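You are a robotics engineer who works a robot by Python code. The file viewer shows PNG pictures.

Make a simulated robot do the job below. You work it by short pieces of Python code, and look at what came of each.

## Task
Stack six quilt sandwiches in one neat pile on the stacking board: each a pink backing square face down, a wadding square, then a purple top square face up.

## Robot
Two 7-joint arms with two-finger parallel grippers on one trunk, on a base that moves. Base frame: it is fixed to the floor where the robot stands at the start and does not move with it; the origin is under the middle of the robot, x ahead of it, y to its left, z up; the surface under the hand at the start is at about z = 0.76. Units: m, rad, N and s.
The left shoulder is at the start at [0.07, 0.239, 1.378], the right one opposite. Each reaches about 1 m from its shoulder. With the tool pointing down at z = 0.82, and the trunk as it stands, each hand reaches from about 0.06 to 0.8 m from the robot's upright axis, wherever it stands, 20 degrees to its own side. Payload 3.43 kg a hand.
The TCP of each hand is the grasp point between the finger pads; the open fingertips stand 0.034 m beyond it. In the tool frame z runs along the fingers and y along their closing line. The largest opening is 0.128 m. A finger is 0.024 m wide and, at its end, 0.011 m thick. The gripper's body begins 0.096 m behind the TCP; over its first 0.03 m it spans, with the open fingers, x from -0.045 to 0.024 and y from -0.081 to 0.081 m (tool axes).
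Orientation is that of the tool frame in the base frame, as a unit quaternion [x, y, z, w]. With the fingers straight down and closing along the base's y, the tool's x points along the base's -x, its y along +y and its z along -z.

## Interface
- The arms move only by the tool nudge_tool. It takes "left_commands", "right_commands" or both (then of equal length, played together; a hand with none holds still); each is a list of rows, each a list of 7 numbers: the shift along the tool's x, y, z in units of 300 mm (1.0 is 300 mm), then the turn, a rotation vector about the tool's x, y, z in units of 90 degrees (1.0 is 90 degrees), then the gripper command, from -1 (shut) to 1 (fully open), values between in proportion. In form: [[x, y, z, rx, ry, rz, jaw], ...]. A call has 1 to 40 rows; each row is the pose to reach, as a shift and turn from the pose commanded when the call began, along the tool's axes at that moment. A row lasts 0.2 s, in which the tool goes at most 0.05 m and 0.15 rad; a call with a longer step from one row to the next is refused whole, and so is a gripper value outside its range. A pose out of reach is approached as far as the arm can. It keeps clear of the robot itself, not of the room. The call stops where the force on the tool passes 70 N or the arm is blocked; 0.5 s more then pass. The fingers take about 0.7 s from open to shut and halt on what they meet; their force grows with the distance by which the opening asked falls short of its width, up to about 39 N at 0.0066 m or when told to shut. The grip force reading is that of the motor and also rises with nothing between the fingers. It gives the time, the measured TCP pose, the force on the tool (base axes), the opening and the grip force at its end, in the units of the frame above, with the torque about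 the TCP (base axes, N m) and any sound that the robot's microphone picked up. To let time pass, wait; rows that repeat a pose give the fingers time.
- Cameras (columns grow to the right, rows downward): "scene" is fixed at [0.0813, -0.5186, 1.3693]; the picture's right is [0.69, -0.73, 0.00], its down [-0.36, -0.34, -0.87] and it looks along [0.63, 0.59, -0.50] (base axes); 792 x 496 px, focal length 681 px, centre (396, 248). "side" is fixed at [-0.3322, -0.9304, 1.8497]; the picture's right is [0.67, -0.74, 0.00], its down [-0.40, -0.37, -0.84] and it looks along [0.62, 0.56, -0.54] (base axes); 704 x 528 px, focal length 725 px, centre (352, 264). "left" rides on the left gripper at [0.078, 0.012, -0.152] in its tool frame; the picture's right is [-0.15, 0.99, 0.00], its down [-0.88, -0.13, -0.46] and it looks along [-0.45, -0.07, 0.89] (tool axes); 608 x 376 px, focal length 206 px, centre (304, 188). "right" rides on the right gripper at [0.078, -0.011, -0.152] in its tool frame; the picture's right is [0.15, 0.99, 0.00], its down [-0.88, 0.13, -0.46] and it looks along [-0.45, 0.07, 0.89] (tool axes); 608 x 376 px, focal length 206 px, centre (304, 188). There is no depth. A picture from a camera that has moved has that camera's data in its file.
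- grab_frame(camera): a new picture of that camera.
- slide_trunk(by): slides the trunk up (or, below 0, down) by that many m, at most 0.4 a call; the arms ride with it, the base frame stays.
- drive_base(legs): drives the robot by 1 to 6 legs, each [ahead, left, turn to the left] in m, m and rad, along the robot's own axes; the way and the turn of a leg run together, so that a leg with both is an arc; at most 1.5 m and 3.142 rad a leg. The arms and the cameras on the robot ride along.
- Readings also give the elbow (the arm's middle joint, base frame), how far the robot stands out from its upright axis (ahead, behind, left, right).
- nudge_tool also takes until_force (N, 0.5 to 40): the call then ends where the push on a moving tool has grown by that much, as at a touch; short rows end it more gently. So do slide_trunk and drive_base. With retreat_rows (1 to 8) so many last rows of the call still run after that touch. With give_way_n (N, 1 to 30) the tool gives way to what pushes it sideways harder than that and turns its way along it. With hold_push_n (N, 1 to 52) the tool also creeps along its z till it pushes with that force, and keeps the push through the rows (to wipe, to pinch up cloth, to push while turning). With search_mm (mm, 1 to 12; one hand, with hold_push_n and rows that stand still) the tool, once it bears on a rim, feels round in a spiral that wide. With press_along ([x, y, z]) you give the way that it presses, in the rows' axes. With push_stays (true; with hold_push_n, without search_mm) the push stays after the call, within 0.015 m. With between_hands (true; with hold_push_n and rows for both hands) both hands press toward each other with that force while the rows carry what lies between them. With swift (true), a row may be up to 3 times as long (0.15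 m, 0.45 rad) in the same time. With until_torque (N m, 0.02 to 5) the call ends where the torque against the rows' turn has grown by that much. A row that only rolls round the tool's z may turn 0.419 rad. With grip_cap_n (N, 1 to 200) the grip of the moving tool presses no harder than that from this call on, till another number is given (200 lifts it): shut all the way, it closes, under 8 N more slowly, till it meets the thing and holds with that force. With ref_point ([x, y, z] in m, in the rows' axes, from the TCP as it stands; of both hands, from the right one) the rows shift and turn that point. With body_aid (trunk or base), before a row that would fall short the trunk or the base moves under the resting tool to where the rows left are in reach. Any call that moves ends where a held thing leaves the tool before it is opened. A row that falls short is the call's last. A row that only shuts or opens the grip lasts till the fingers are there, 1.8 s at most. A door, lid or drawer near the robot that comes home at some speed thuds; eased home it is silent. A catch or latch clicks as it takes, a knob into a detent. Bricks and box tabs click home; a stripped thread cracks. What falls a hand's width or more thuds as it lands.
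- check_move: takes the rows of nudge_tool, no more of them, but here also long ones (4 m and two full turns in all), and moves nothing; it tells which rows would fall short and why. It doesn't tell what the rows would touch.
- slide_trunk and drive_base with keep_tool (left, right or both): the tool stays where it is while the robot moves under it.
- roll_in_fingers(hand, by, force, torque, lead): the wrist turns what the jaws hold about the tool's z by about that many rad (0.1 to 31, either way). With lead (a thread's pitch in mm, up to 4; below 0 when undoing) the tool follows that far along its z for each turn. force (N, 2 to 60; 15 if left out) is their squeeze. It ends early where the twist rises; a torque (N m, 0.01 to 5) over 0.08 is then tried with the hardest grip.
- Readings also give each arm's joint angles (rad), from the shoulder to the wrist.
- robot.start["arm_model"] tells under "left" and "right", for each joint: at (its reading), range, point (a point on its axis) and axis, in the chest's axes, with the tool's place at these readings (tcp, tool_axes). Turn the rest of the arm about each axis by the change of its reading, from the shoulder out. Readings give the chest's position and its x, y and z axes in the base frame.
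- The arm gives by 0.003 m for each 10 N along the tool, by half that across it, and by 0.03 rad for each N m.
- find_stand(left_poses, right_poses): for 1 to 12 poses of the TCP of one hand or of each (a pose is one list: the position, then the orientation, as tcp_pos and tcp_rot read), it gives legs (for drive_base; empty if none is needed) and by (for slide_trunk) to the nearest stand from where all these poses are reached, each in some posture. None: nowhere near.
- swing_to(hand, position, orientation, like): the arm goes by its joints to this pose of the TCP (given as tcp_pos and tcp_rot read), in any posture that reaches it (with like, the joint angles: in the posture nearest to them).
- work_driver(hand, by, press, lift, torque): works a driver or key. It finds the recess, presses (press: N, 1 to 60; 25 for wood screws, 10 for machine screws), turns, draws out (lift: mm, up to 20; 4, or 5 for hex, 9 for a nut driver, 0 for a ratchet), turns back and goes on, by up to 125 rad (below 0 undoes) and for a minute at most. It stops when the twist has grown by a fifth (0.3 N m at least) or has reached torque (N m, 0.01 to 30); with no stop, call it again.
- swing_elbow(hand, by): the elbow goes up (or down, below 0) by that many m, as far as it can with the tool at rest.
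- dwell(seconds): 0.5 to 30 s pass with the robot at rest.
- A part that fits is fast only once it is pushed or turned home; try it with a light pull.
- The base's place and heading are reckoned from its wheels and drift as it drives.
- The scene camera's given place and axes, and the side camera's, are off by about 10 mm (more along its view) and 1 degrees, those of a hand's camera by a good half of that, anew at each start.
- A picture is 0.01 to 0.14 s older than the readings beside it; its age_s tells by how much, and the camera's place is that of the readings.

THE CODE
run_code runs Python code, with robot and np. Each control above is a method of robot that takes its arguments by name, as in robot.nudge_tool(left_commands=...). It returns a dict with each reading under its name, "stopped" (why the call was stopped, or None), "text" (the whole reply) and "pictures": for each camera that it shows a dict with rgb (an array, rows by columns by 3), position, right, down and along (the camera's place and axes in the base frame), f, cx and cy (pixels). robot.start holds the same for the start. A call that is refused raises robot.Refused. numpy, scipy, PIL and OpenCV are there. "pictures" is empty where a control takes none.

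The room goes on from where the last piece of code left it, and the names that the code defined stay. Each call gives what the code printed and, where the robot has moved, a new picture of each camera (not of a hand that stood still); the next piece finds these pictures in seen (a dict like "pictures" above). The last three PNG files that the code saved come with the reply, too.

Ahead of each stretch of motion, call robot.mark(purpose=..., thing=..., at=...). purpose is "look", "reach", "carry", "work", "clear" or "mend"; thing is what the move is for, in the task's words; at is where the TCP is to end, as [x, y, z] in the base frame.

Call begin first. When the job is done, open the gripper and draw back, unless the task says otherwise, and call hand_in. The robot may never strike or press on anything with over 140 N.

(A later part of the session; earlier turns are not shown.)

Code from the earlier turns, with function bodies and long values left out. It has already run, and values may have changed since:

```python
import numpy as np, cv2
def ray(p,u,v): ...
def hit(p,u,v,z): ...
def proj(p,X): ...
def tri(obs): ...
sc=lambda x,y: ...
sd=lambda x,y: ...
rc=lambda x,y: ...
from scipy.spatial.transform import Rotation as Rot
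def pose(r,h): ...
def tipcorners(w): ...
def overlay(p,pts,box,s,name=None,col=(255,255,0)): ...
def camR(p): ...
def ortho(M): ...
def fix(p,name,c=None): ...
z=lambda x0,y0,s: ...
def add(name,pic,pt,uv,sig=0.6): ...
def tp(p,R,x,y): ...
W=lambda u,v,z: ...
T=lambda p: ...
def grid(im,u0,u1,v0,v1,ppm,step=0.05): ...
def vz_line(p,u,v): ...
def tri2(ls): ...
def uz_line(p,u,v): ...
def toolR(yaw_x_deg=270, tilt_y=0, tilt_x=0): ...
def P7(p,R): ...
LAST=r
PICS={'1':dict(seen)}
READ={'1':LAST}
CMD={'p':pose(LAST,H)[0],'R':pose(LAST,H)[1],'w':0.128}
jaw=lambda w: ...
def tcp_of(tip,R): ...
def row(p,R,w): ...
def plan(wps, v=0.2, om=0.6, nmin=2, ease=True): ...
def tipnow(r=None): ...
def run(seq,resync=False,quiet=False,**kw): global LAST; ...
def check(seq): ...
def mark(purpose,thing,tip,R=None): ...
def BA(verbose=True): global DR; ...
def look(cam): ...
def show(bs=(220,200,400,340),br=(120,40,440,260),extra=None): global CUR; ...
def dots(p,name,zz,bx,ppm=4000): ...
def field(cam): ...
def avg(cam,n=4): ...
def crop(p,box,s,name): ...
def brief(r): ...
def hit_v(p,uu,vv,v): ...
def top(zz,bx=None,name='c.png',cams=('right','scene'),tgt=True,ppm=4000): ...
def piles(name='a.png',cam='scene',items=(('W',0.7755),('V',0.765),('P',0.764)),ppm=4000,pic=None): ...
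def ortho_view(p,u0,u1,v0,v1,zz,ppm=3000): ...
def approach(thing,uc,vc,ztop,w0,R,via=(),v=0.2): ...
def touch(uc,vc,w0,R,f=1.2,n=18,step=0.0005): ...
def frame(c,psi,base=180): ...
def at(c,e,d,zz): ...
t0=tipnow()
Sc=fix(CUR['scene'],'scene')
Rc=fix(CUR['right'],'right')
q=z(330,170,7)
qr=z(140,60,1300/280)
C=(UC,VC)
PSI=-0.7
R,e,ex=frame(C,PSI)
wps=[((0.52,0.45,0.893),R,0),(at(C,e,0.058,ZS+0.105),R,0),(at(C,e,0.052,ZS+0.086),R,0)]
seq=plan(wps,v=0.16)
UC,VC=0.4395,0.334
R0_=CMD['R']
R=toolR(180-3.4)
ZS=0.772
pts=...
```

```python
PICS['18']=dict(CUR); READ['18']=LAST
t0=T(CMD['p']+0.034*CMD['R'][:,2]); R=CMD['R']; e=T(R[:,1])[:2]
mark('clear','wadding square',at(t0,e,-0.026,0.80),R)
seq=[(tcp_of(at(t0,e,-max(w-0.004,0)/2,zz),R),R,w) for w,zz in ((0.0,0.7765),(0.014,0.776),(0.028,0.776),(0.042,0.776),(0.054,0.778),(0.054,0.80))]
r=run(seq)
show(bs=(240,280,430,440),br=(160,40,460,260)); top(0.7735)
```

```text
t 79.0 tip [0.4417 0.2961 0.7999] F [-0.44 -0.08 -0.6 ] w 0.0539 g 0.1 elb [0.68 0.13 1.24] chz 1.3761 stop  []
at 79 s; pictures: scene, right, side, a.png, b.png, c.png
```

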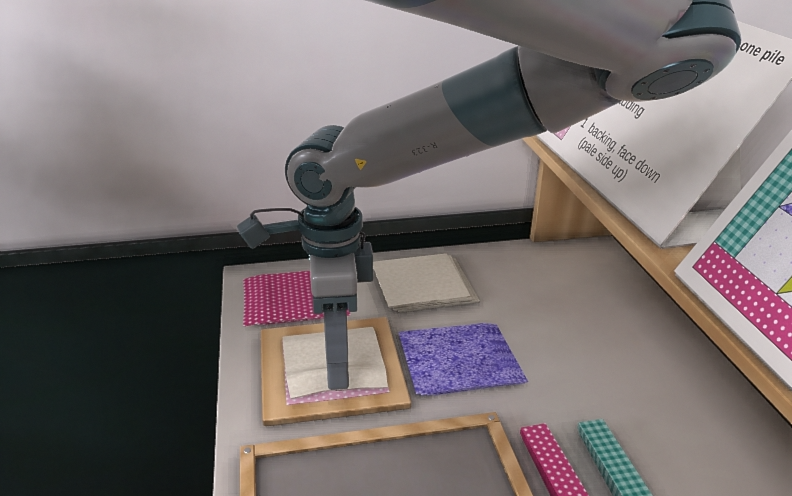

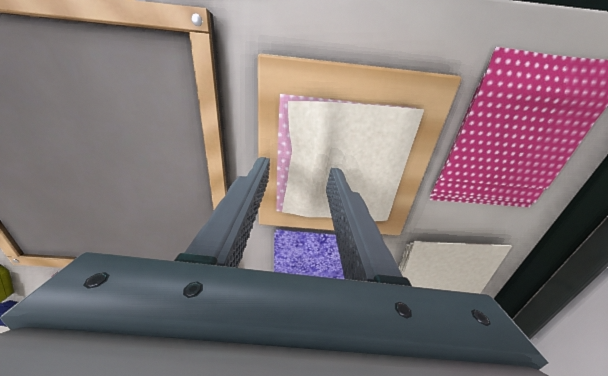

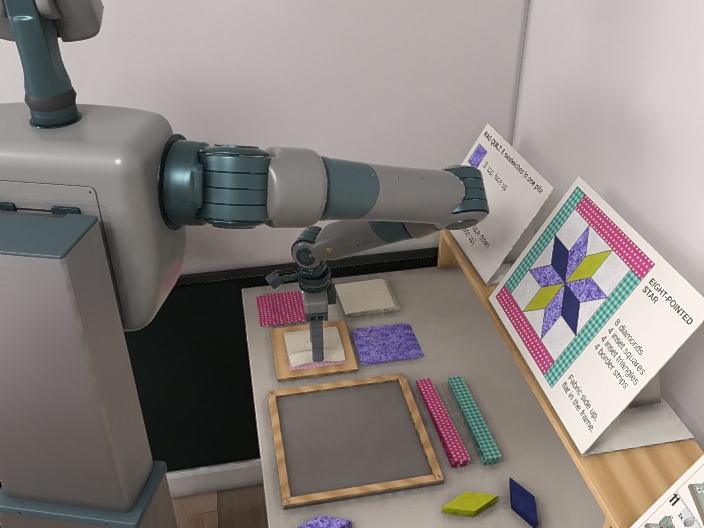

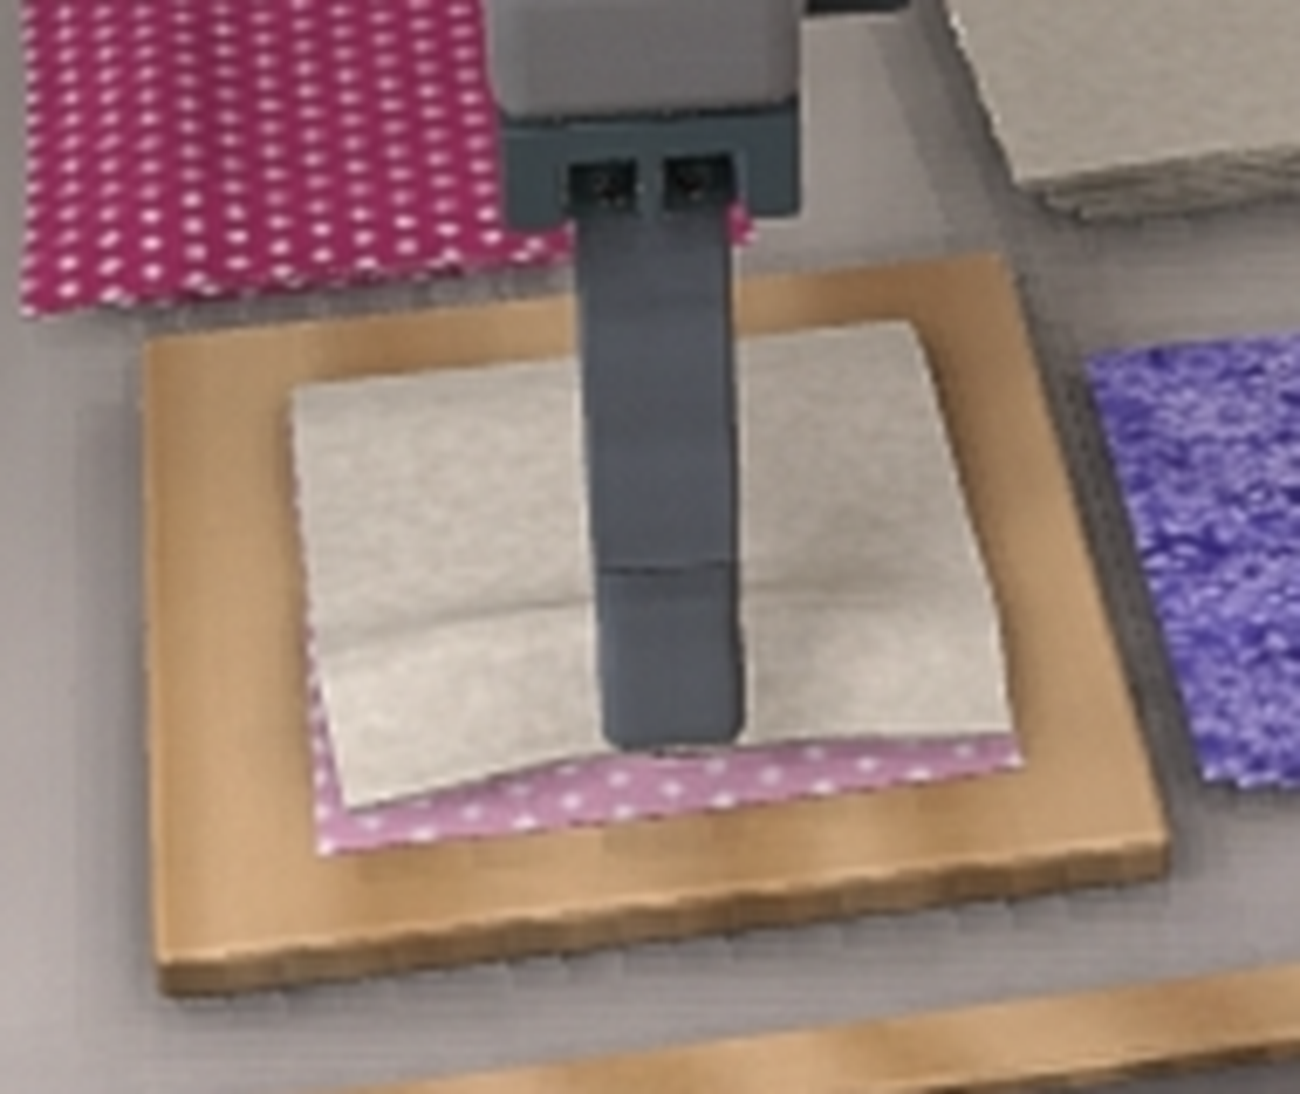

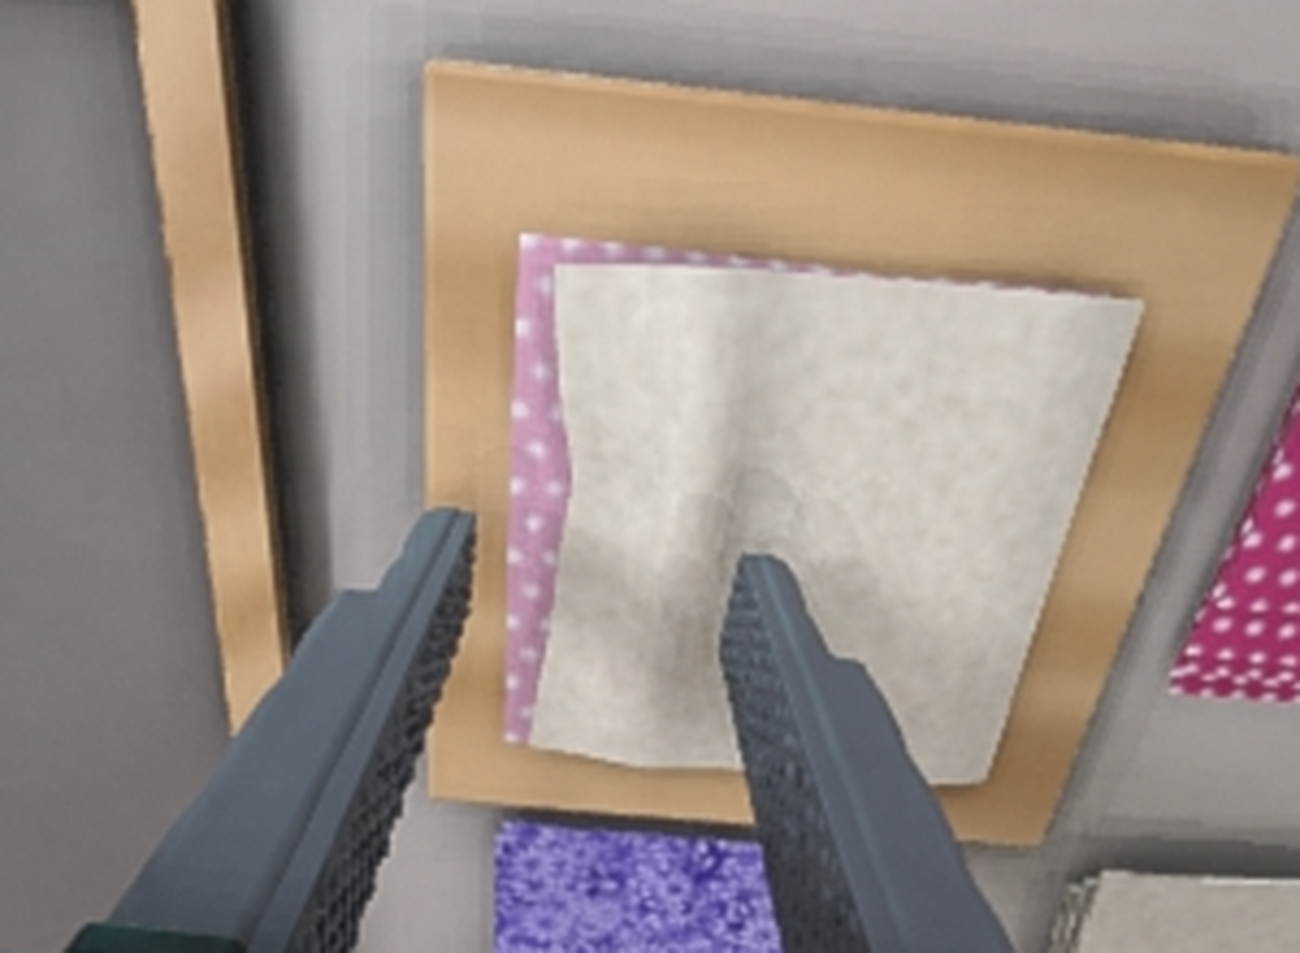

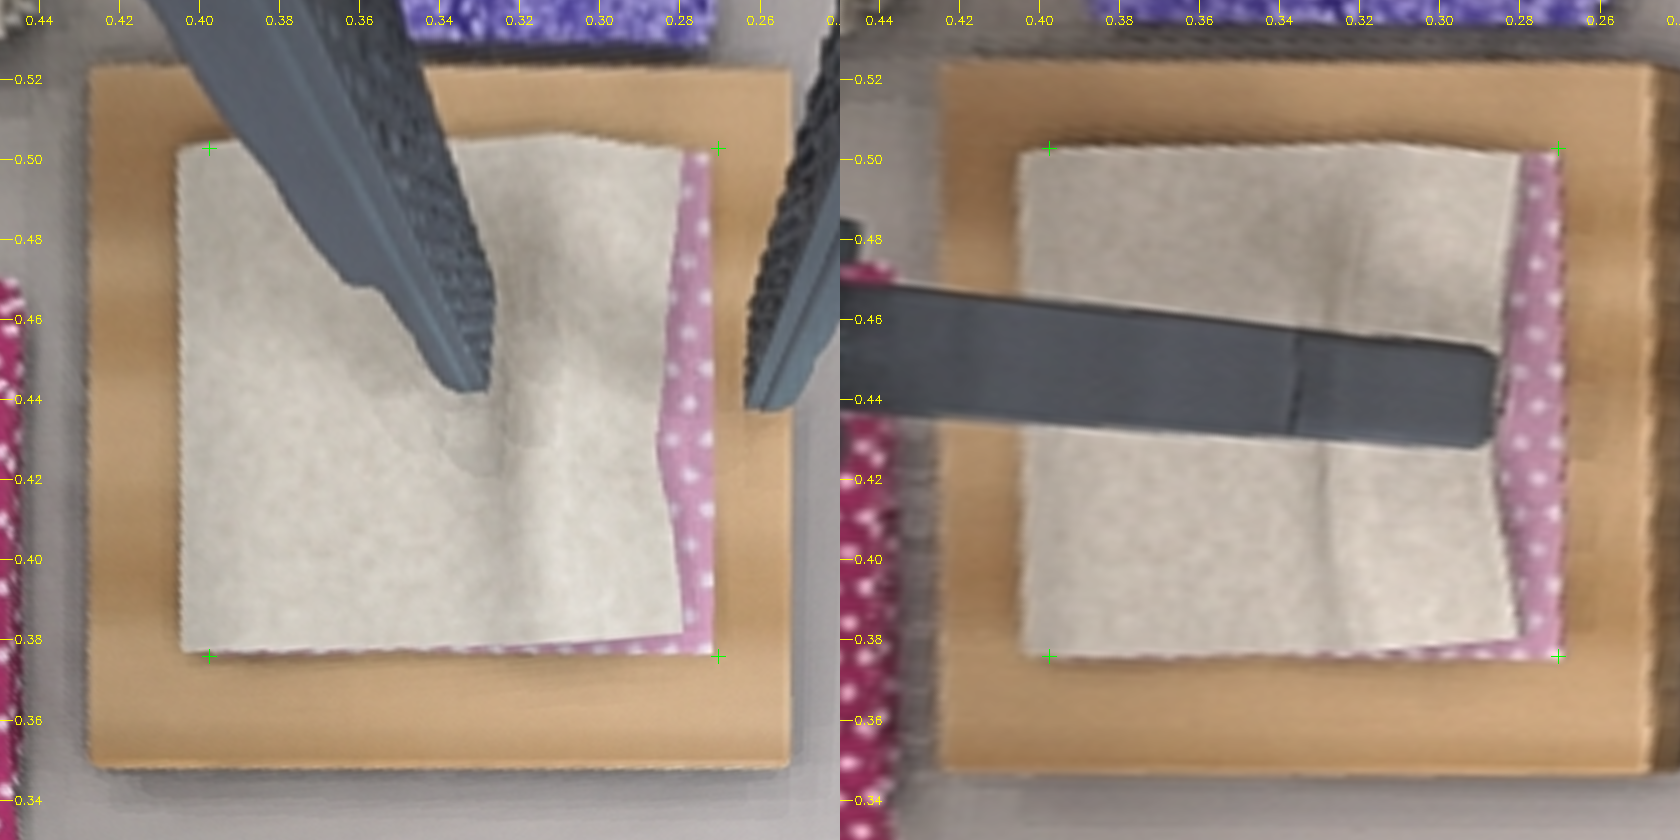

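```python
PICS['19']=dict(CUR); READ['19']=LAST
R=toolR(180); e=np.array([0,1.]); w0=0.030
c=(0.441,0.316)
mark('work','wadding square',(c[0],c[1],0.774),R)
run(plan([((c[0],c[1],0.779),R,w0)],v=0.06))
r=touch(c[0],c[1],w0,R,f=1.5,step=0.0007,n=14)
t0=T(CMD['p']+0.034*CMD['R'][:,2]); Q=CMD['R']
seq=[(tcp_of(at(t0,e,-(w-w0)/2,t0[2]+h),Q),Q,w) for w,h in ((0.035,0),(0.040,0),(0.044,0),(0.044,0.004),(0.046,0.02))]
r=run(seq)
show(bs=(240,280,430,440),br=(160,40,460,260)); top(0.7735)
```

```text
t 80.2 tip [0.4401 0.3163 0.7778] F [-0.46  0.28  0.5 ] w 0.0299 g 0.0 elb [0.67 0.15 1.24] chz 1.3764 stop  []
t 82.3 tip [0.4405 0.3168 0.7763] F [0.2 0.4 0.9] w 0.0299 g 0.0 elb [0.67 0.15 1.24] chz 1.3763 stop stopped in row 8 (right hand): the force on the tool changed by as muc []
t 83.9 tip [0.4405 0.307  0.7975] F [-0.36  0.48 -0.5 ] w 0.0462 g 0.1 elb [0.68 0.15 1.25] chz 1.3763 stop  []
at 84 s; pictures: scene, right, side, a.png, b.png, c.png
```

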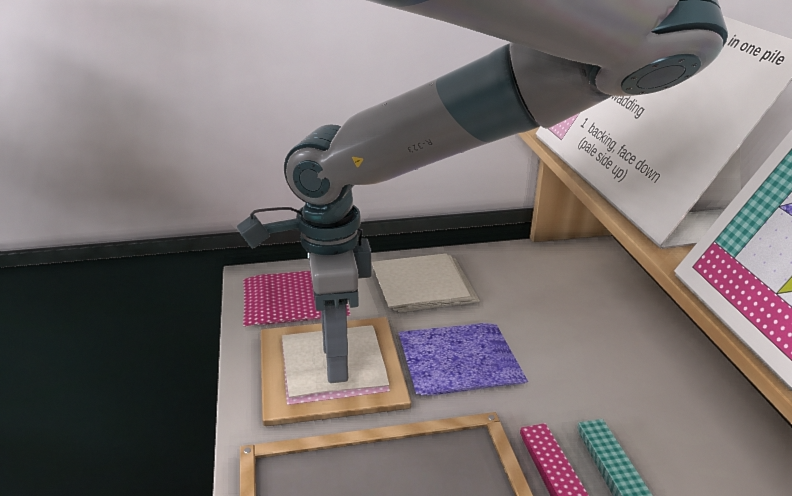

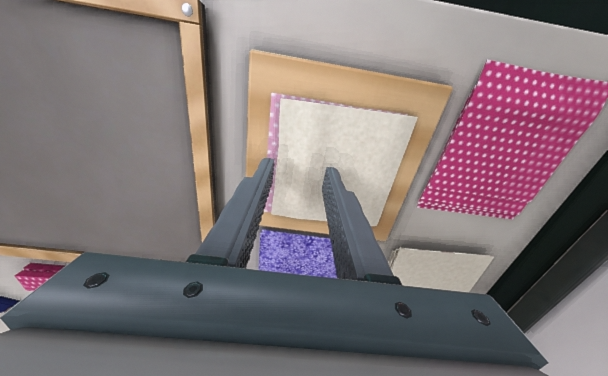

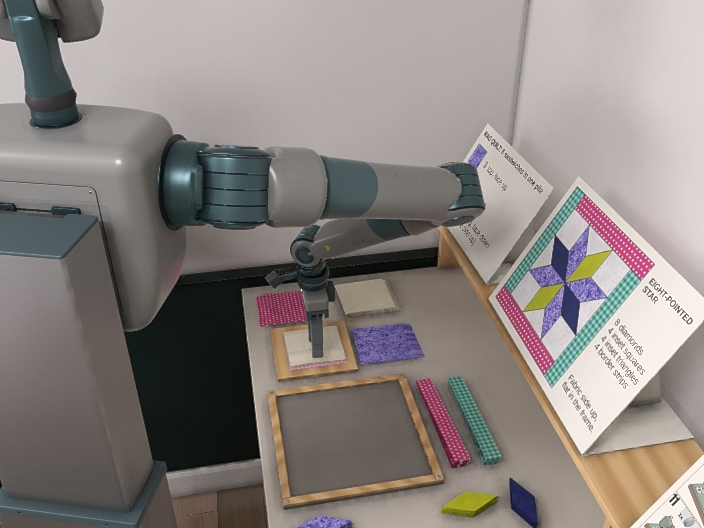

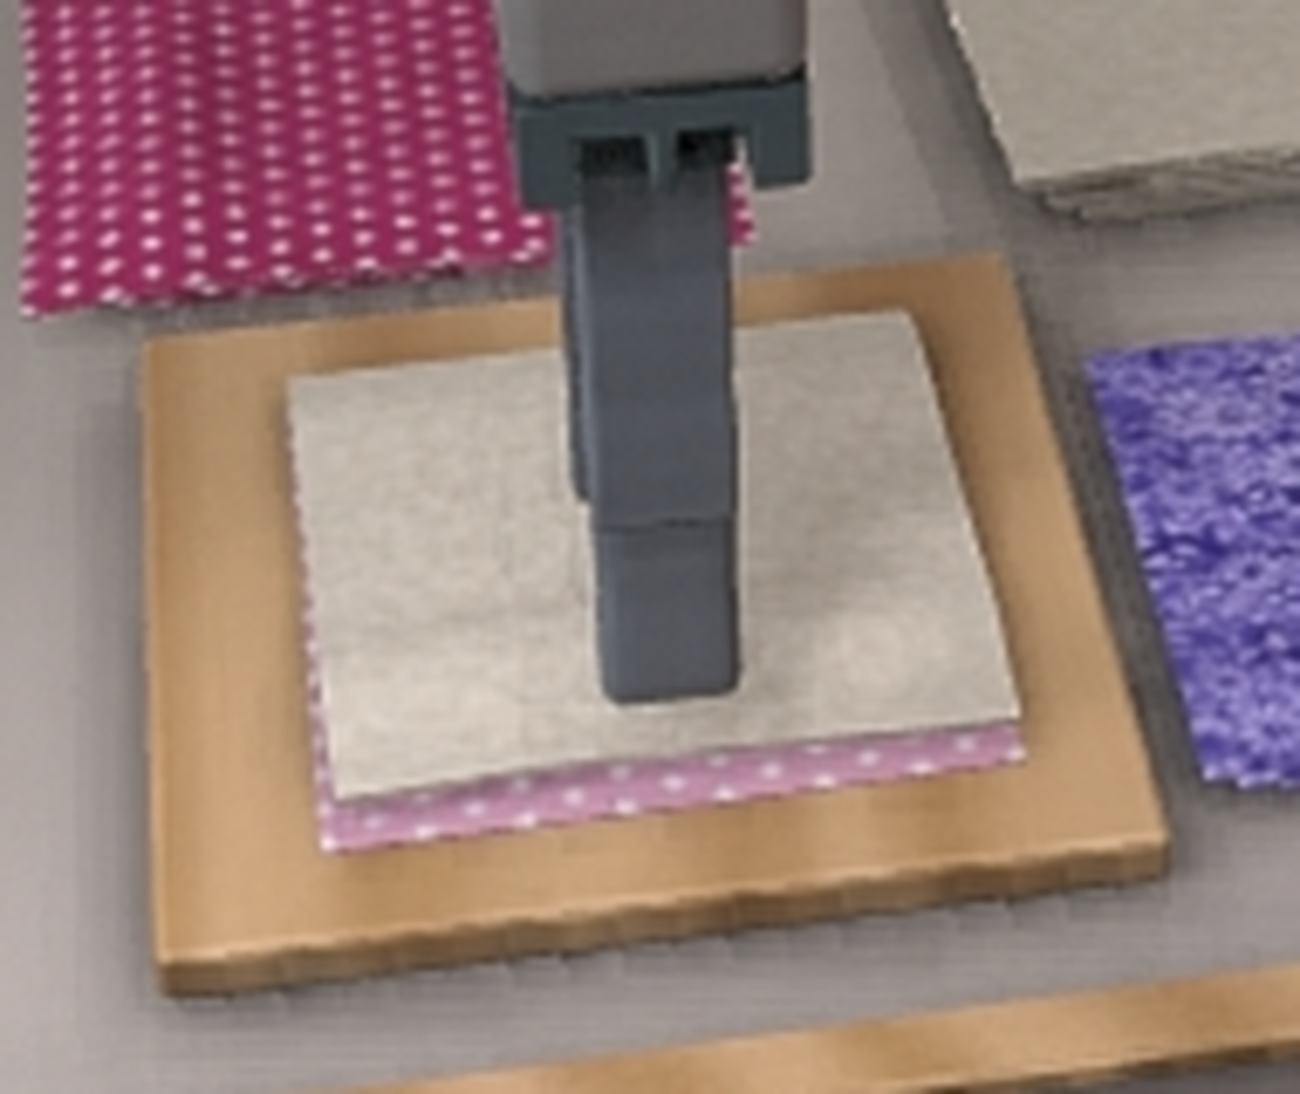

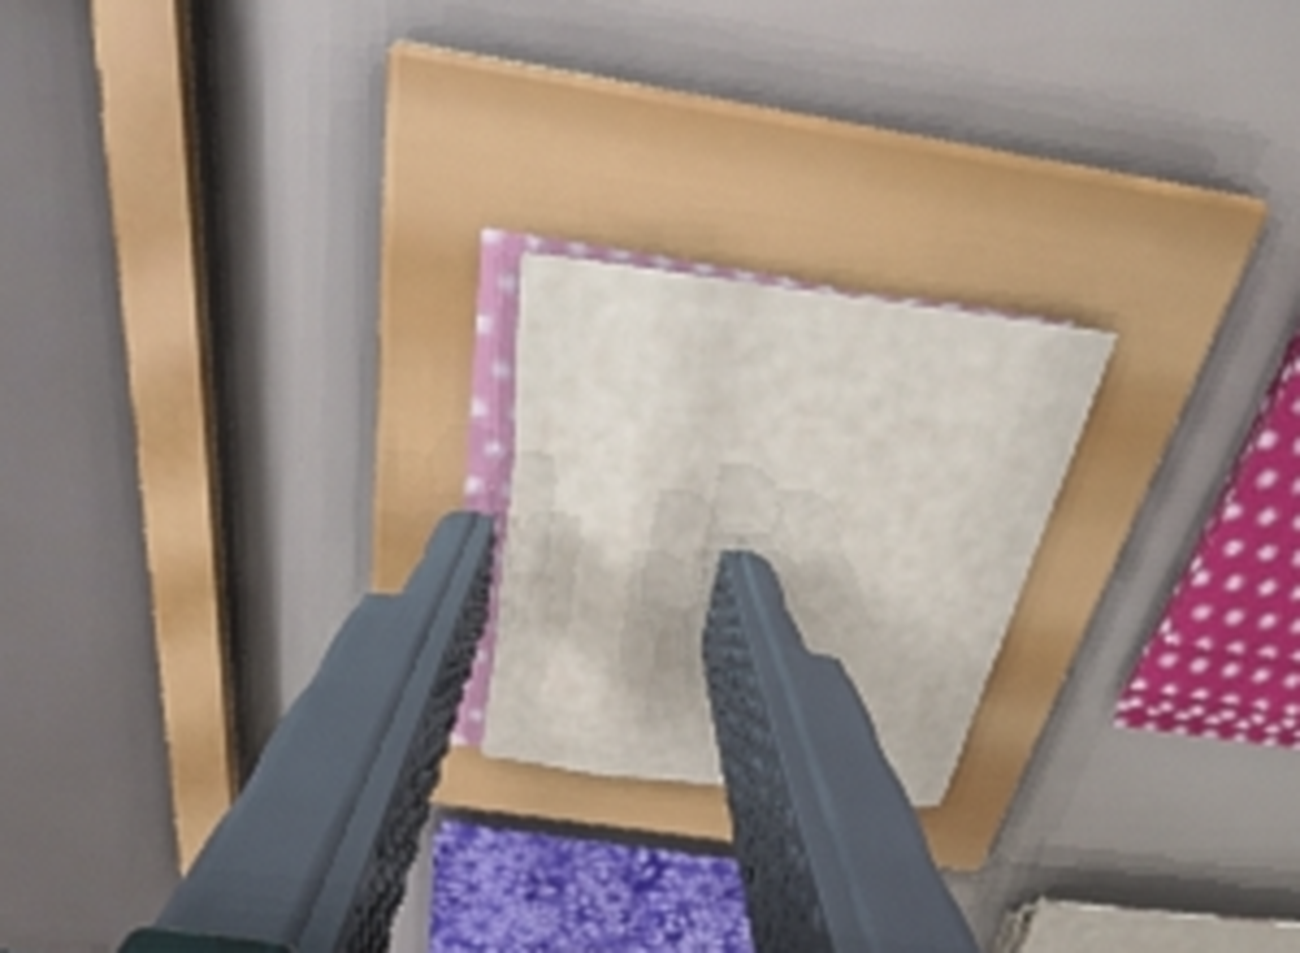

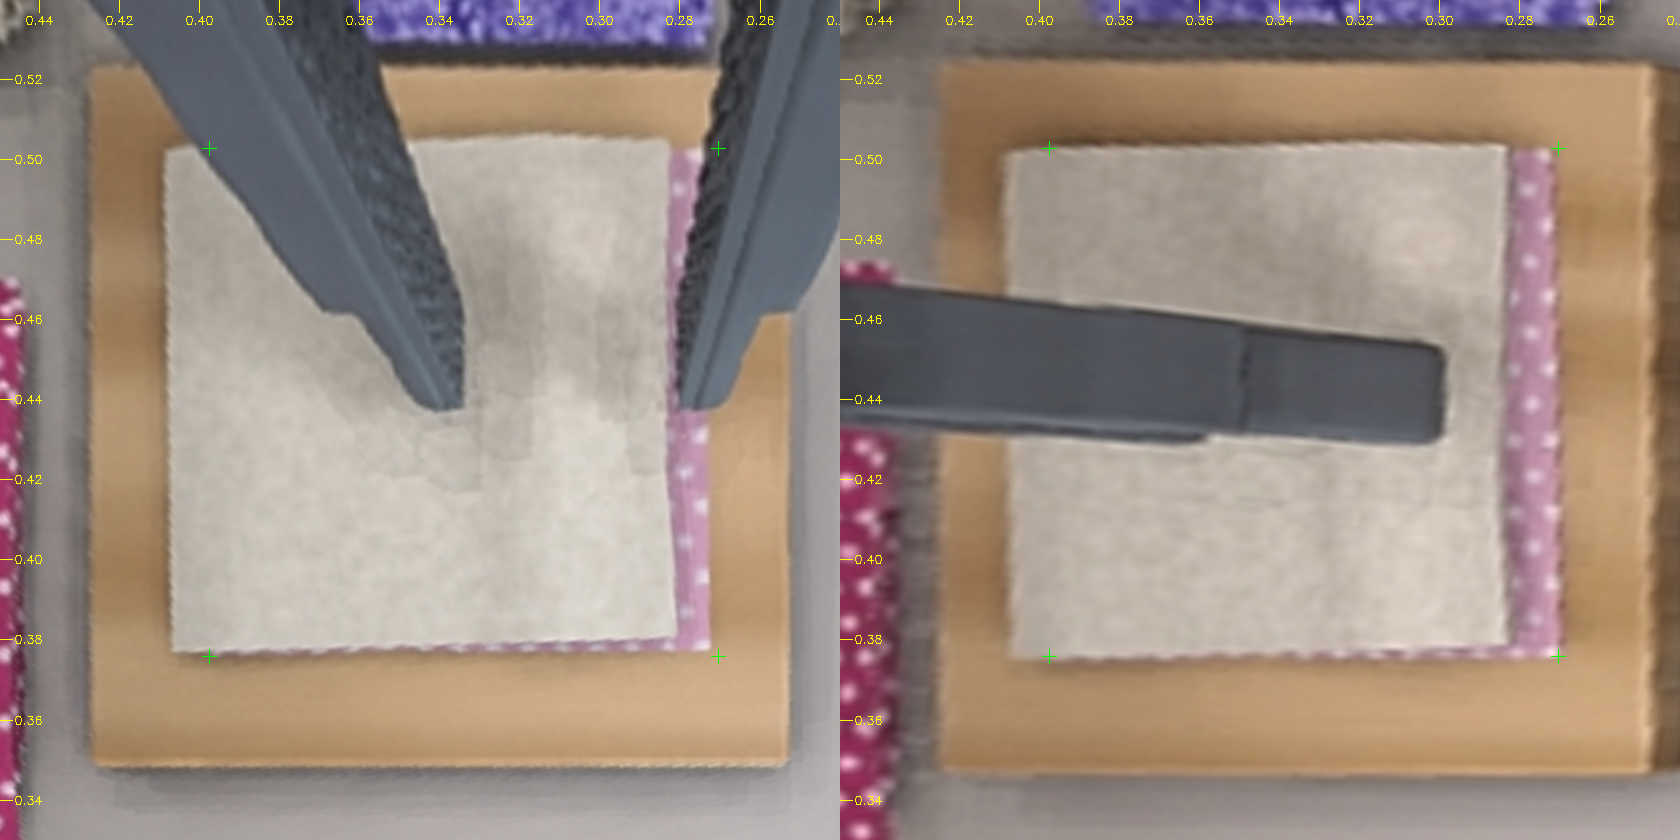

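```python
PICS['20']=dict(CUR); READ['20']=LAST
R=toolR(180,tilt_x=-0.4); w0=0.127
c=(0.440,0.2755+w0/2)
mark('mend','wadding square',(c[0],c[1]-0.0035,0.774),R)
run(plan([((c[0],c[1]-0.004,0.788),R,w0),((c[0],c[1],0.778),R,w0)],v=0.05))
r=touch(c[0],c[1],w0,R,f=2.0,step=0.0007,n=14)
show(bs=(240,280,430,440),br=(160,40,460,260)); top(0.7735)
```

```text
t 85.3 tip [0.4402 0.3366 0.7786] F [-0.44  0.42  0.  ] w 0.1267 g 0.1 elb [0.67 0.16 1.24] chz 1.3764 stop  []
t 87.6 tip [0.4399 0.3373 0.7734] F [ 0.06 -0.58  1.  ] w 0.1267 g 0.0 elb [0.66 0.16 1.23] chz 1.3763 stop stopped in row 9 (right hand): the force on the tool changed by as muc []
at 88 s; pictures: scene, right, side, a.png, b.png, c.png
```

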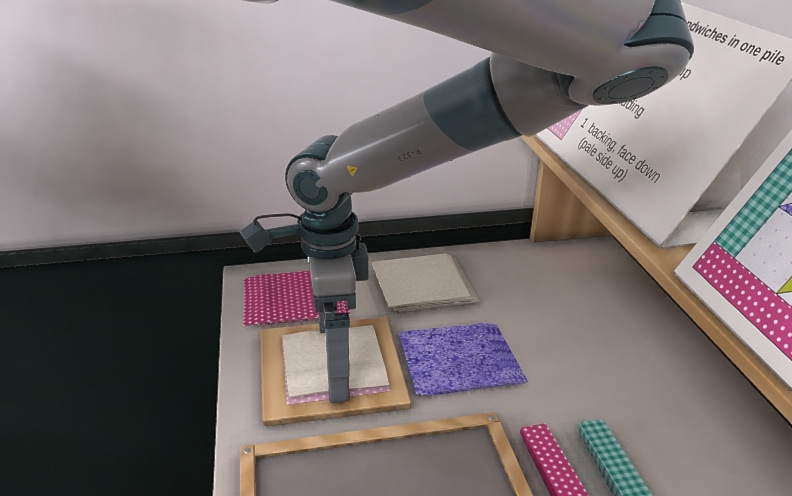

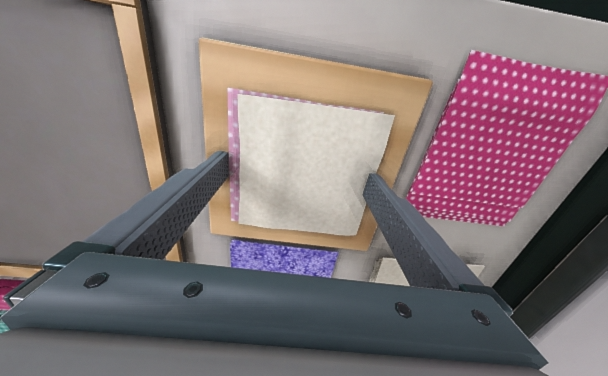

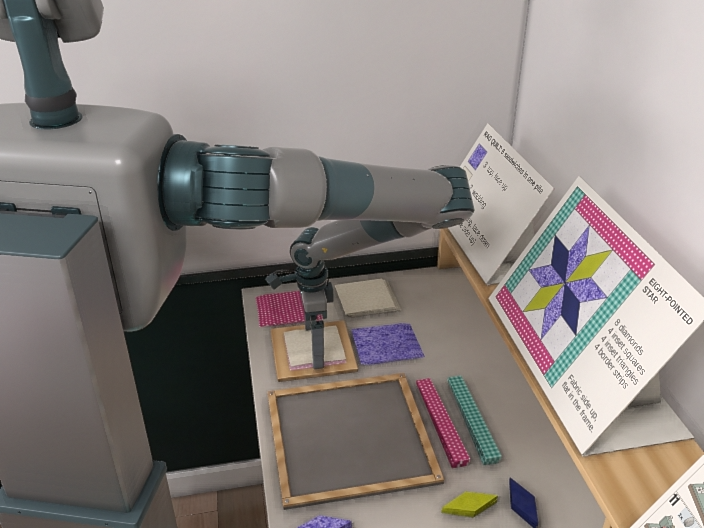

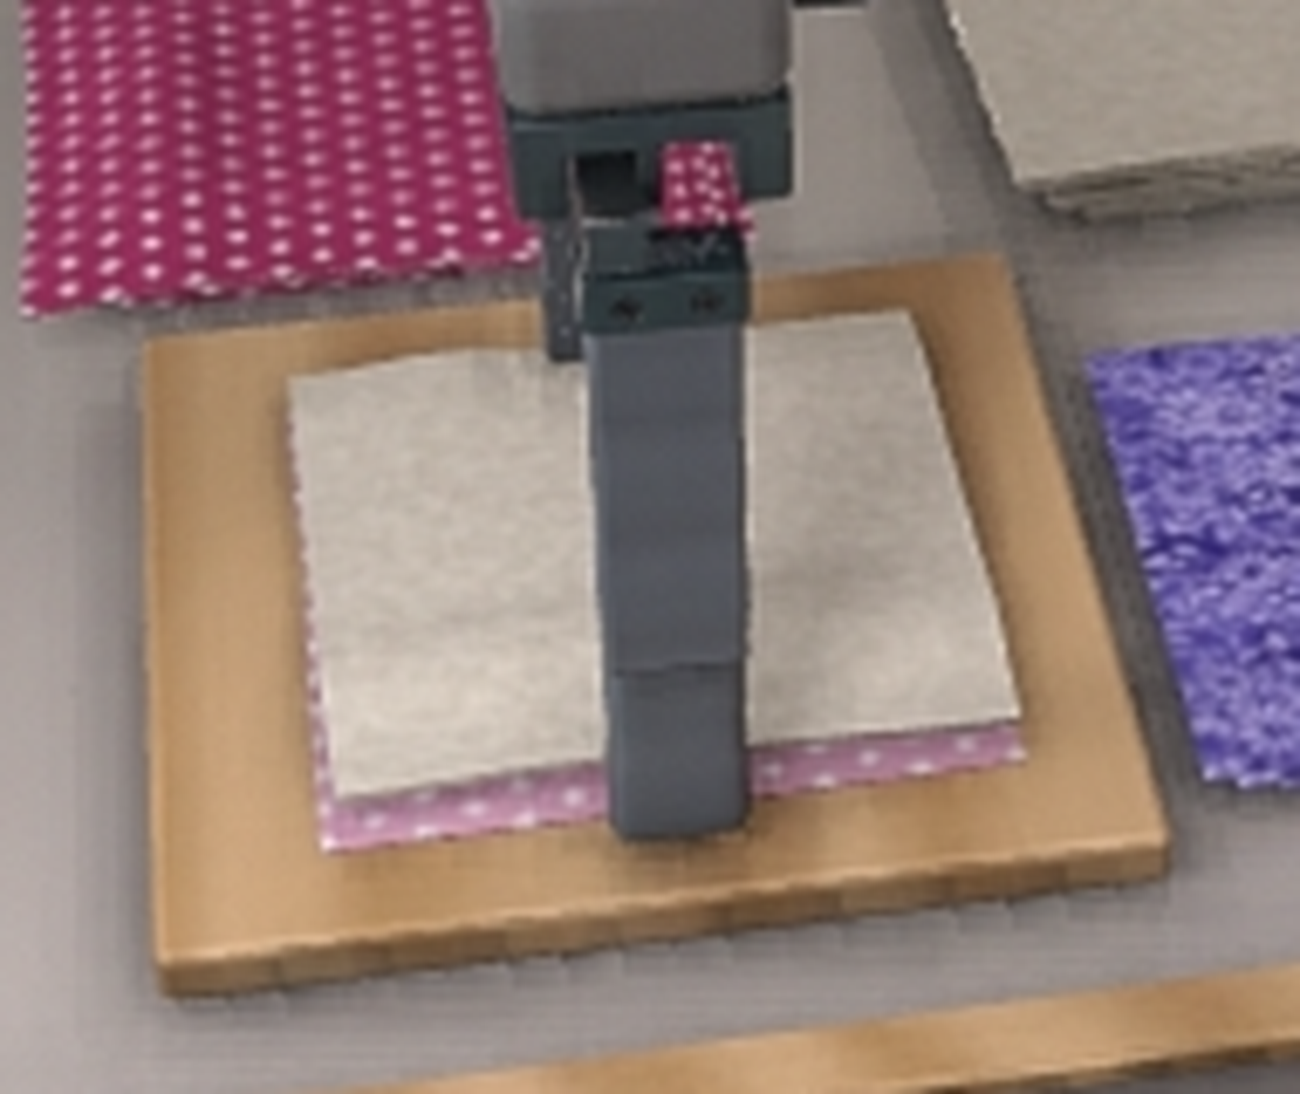

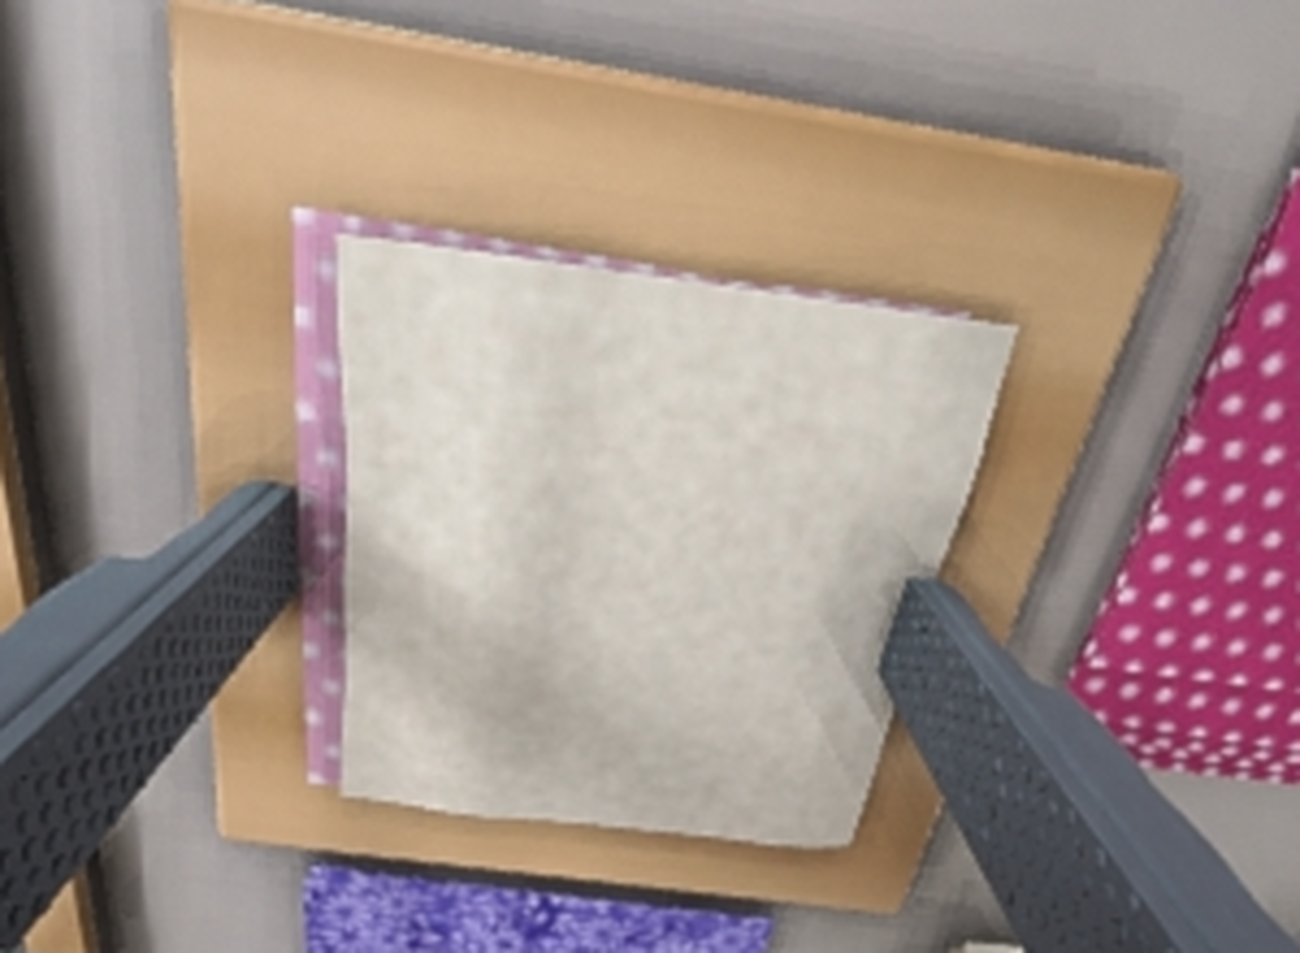

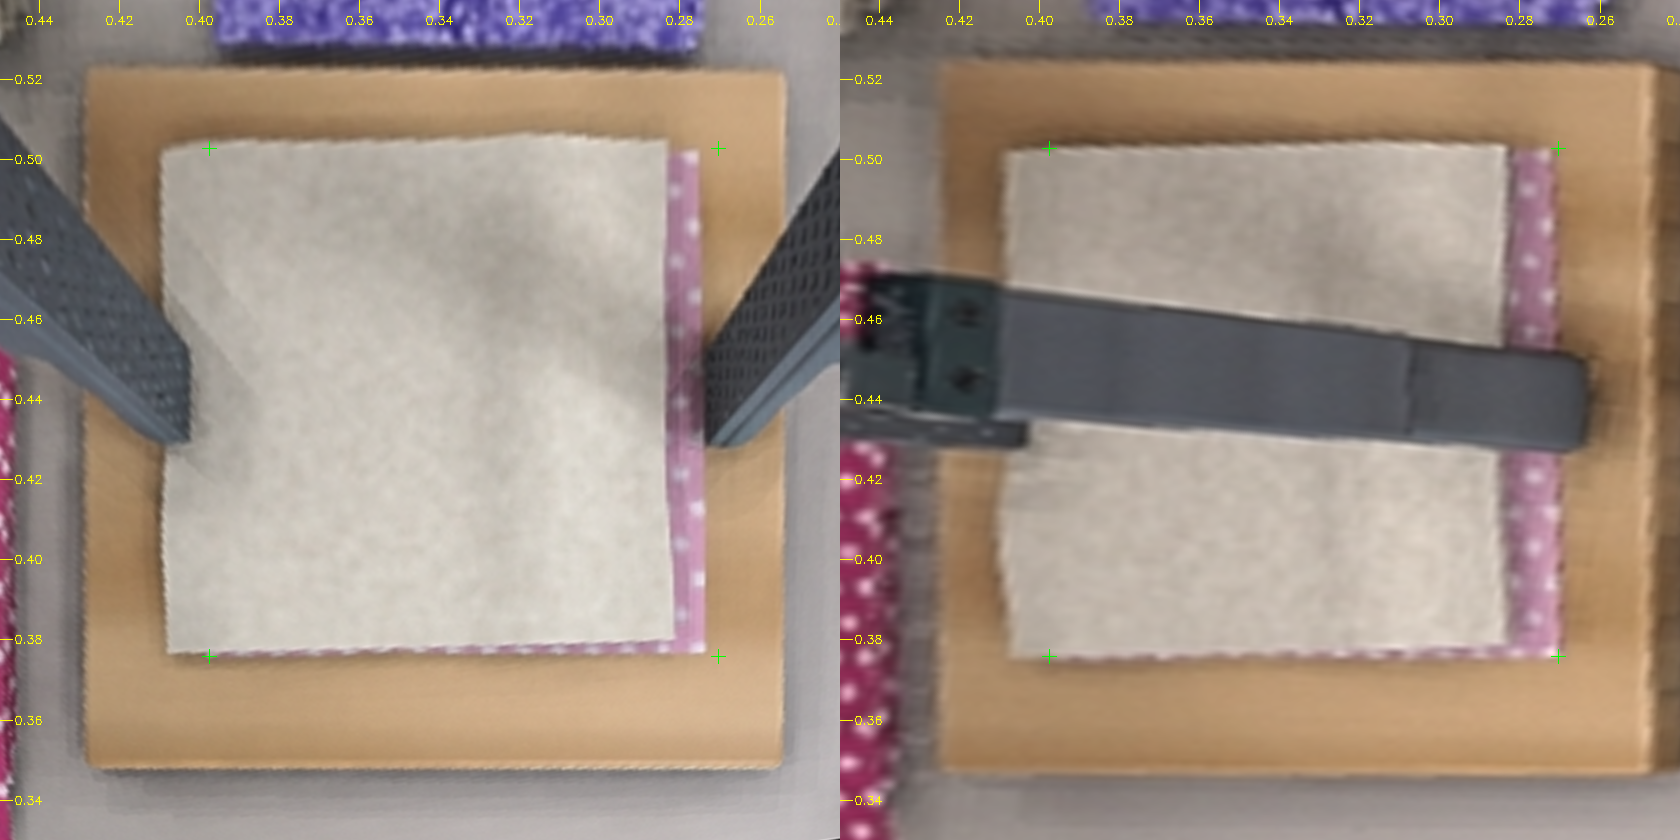

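```python
t0=T(CMD['p']+0.034*CMD['R'][:,2]); Q=CMD['R']; Q2=Q@Rot.from_euler('x',-0.5,degrees=True).as_matrix()
seq=[(tcp_of(at(t0,e,d,t0[2]+h),q),q,w) for d,h,q,w in ((0,0,Q,0.1235),(0,-0.0007,Q2,0.1235),(-0.0022,-0.0007,Q2,0.1235),(-0.0022,-0.0007,Q2,0.1185),(-0.0022,-0.0007,Q2,0.1185),(-0.0022,0.006,Q2,0.1185),(-0.002,0.024,Q,0.1185))]
r=run(seq)
show(bs=(240,280,430,440),br=(160,40,460,260)); top(0.7735)
```

```text
t 90.1 tip [0.4392 0.336  0.7966] F [ 1.  -0.  -0.5] w 0.119 g 0.1 elb [0.67 0.16 1.24] chz 1.3763 stop  []
at 90 s; pictures: scene, right, side, a.png, b.png, c.png
```

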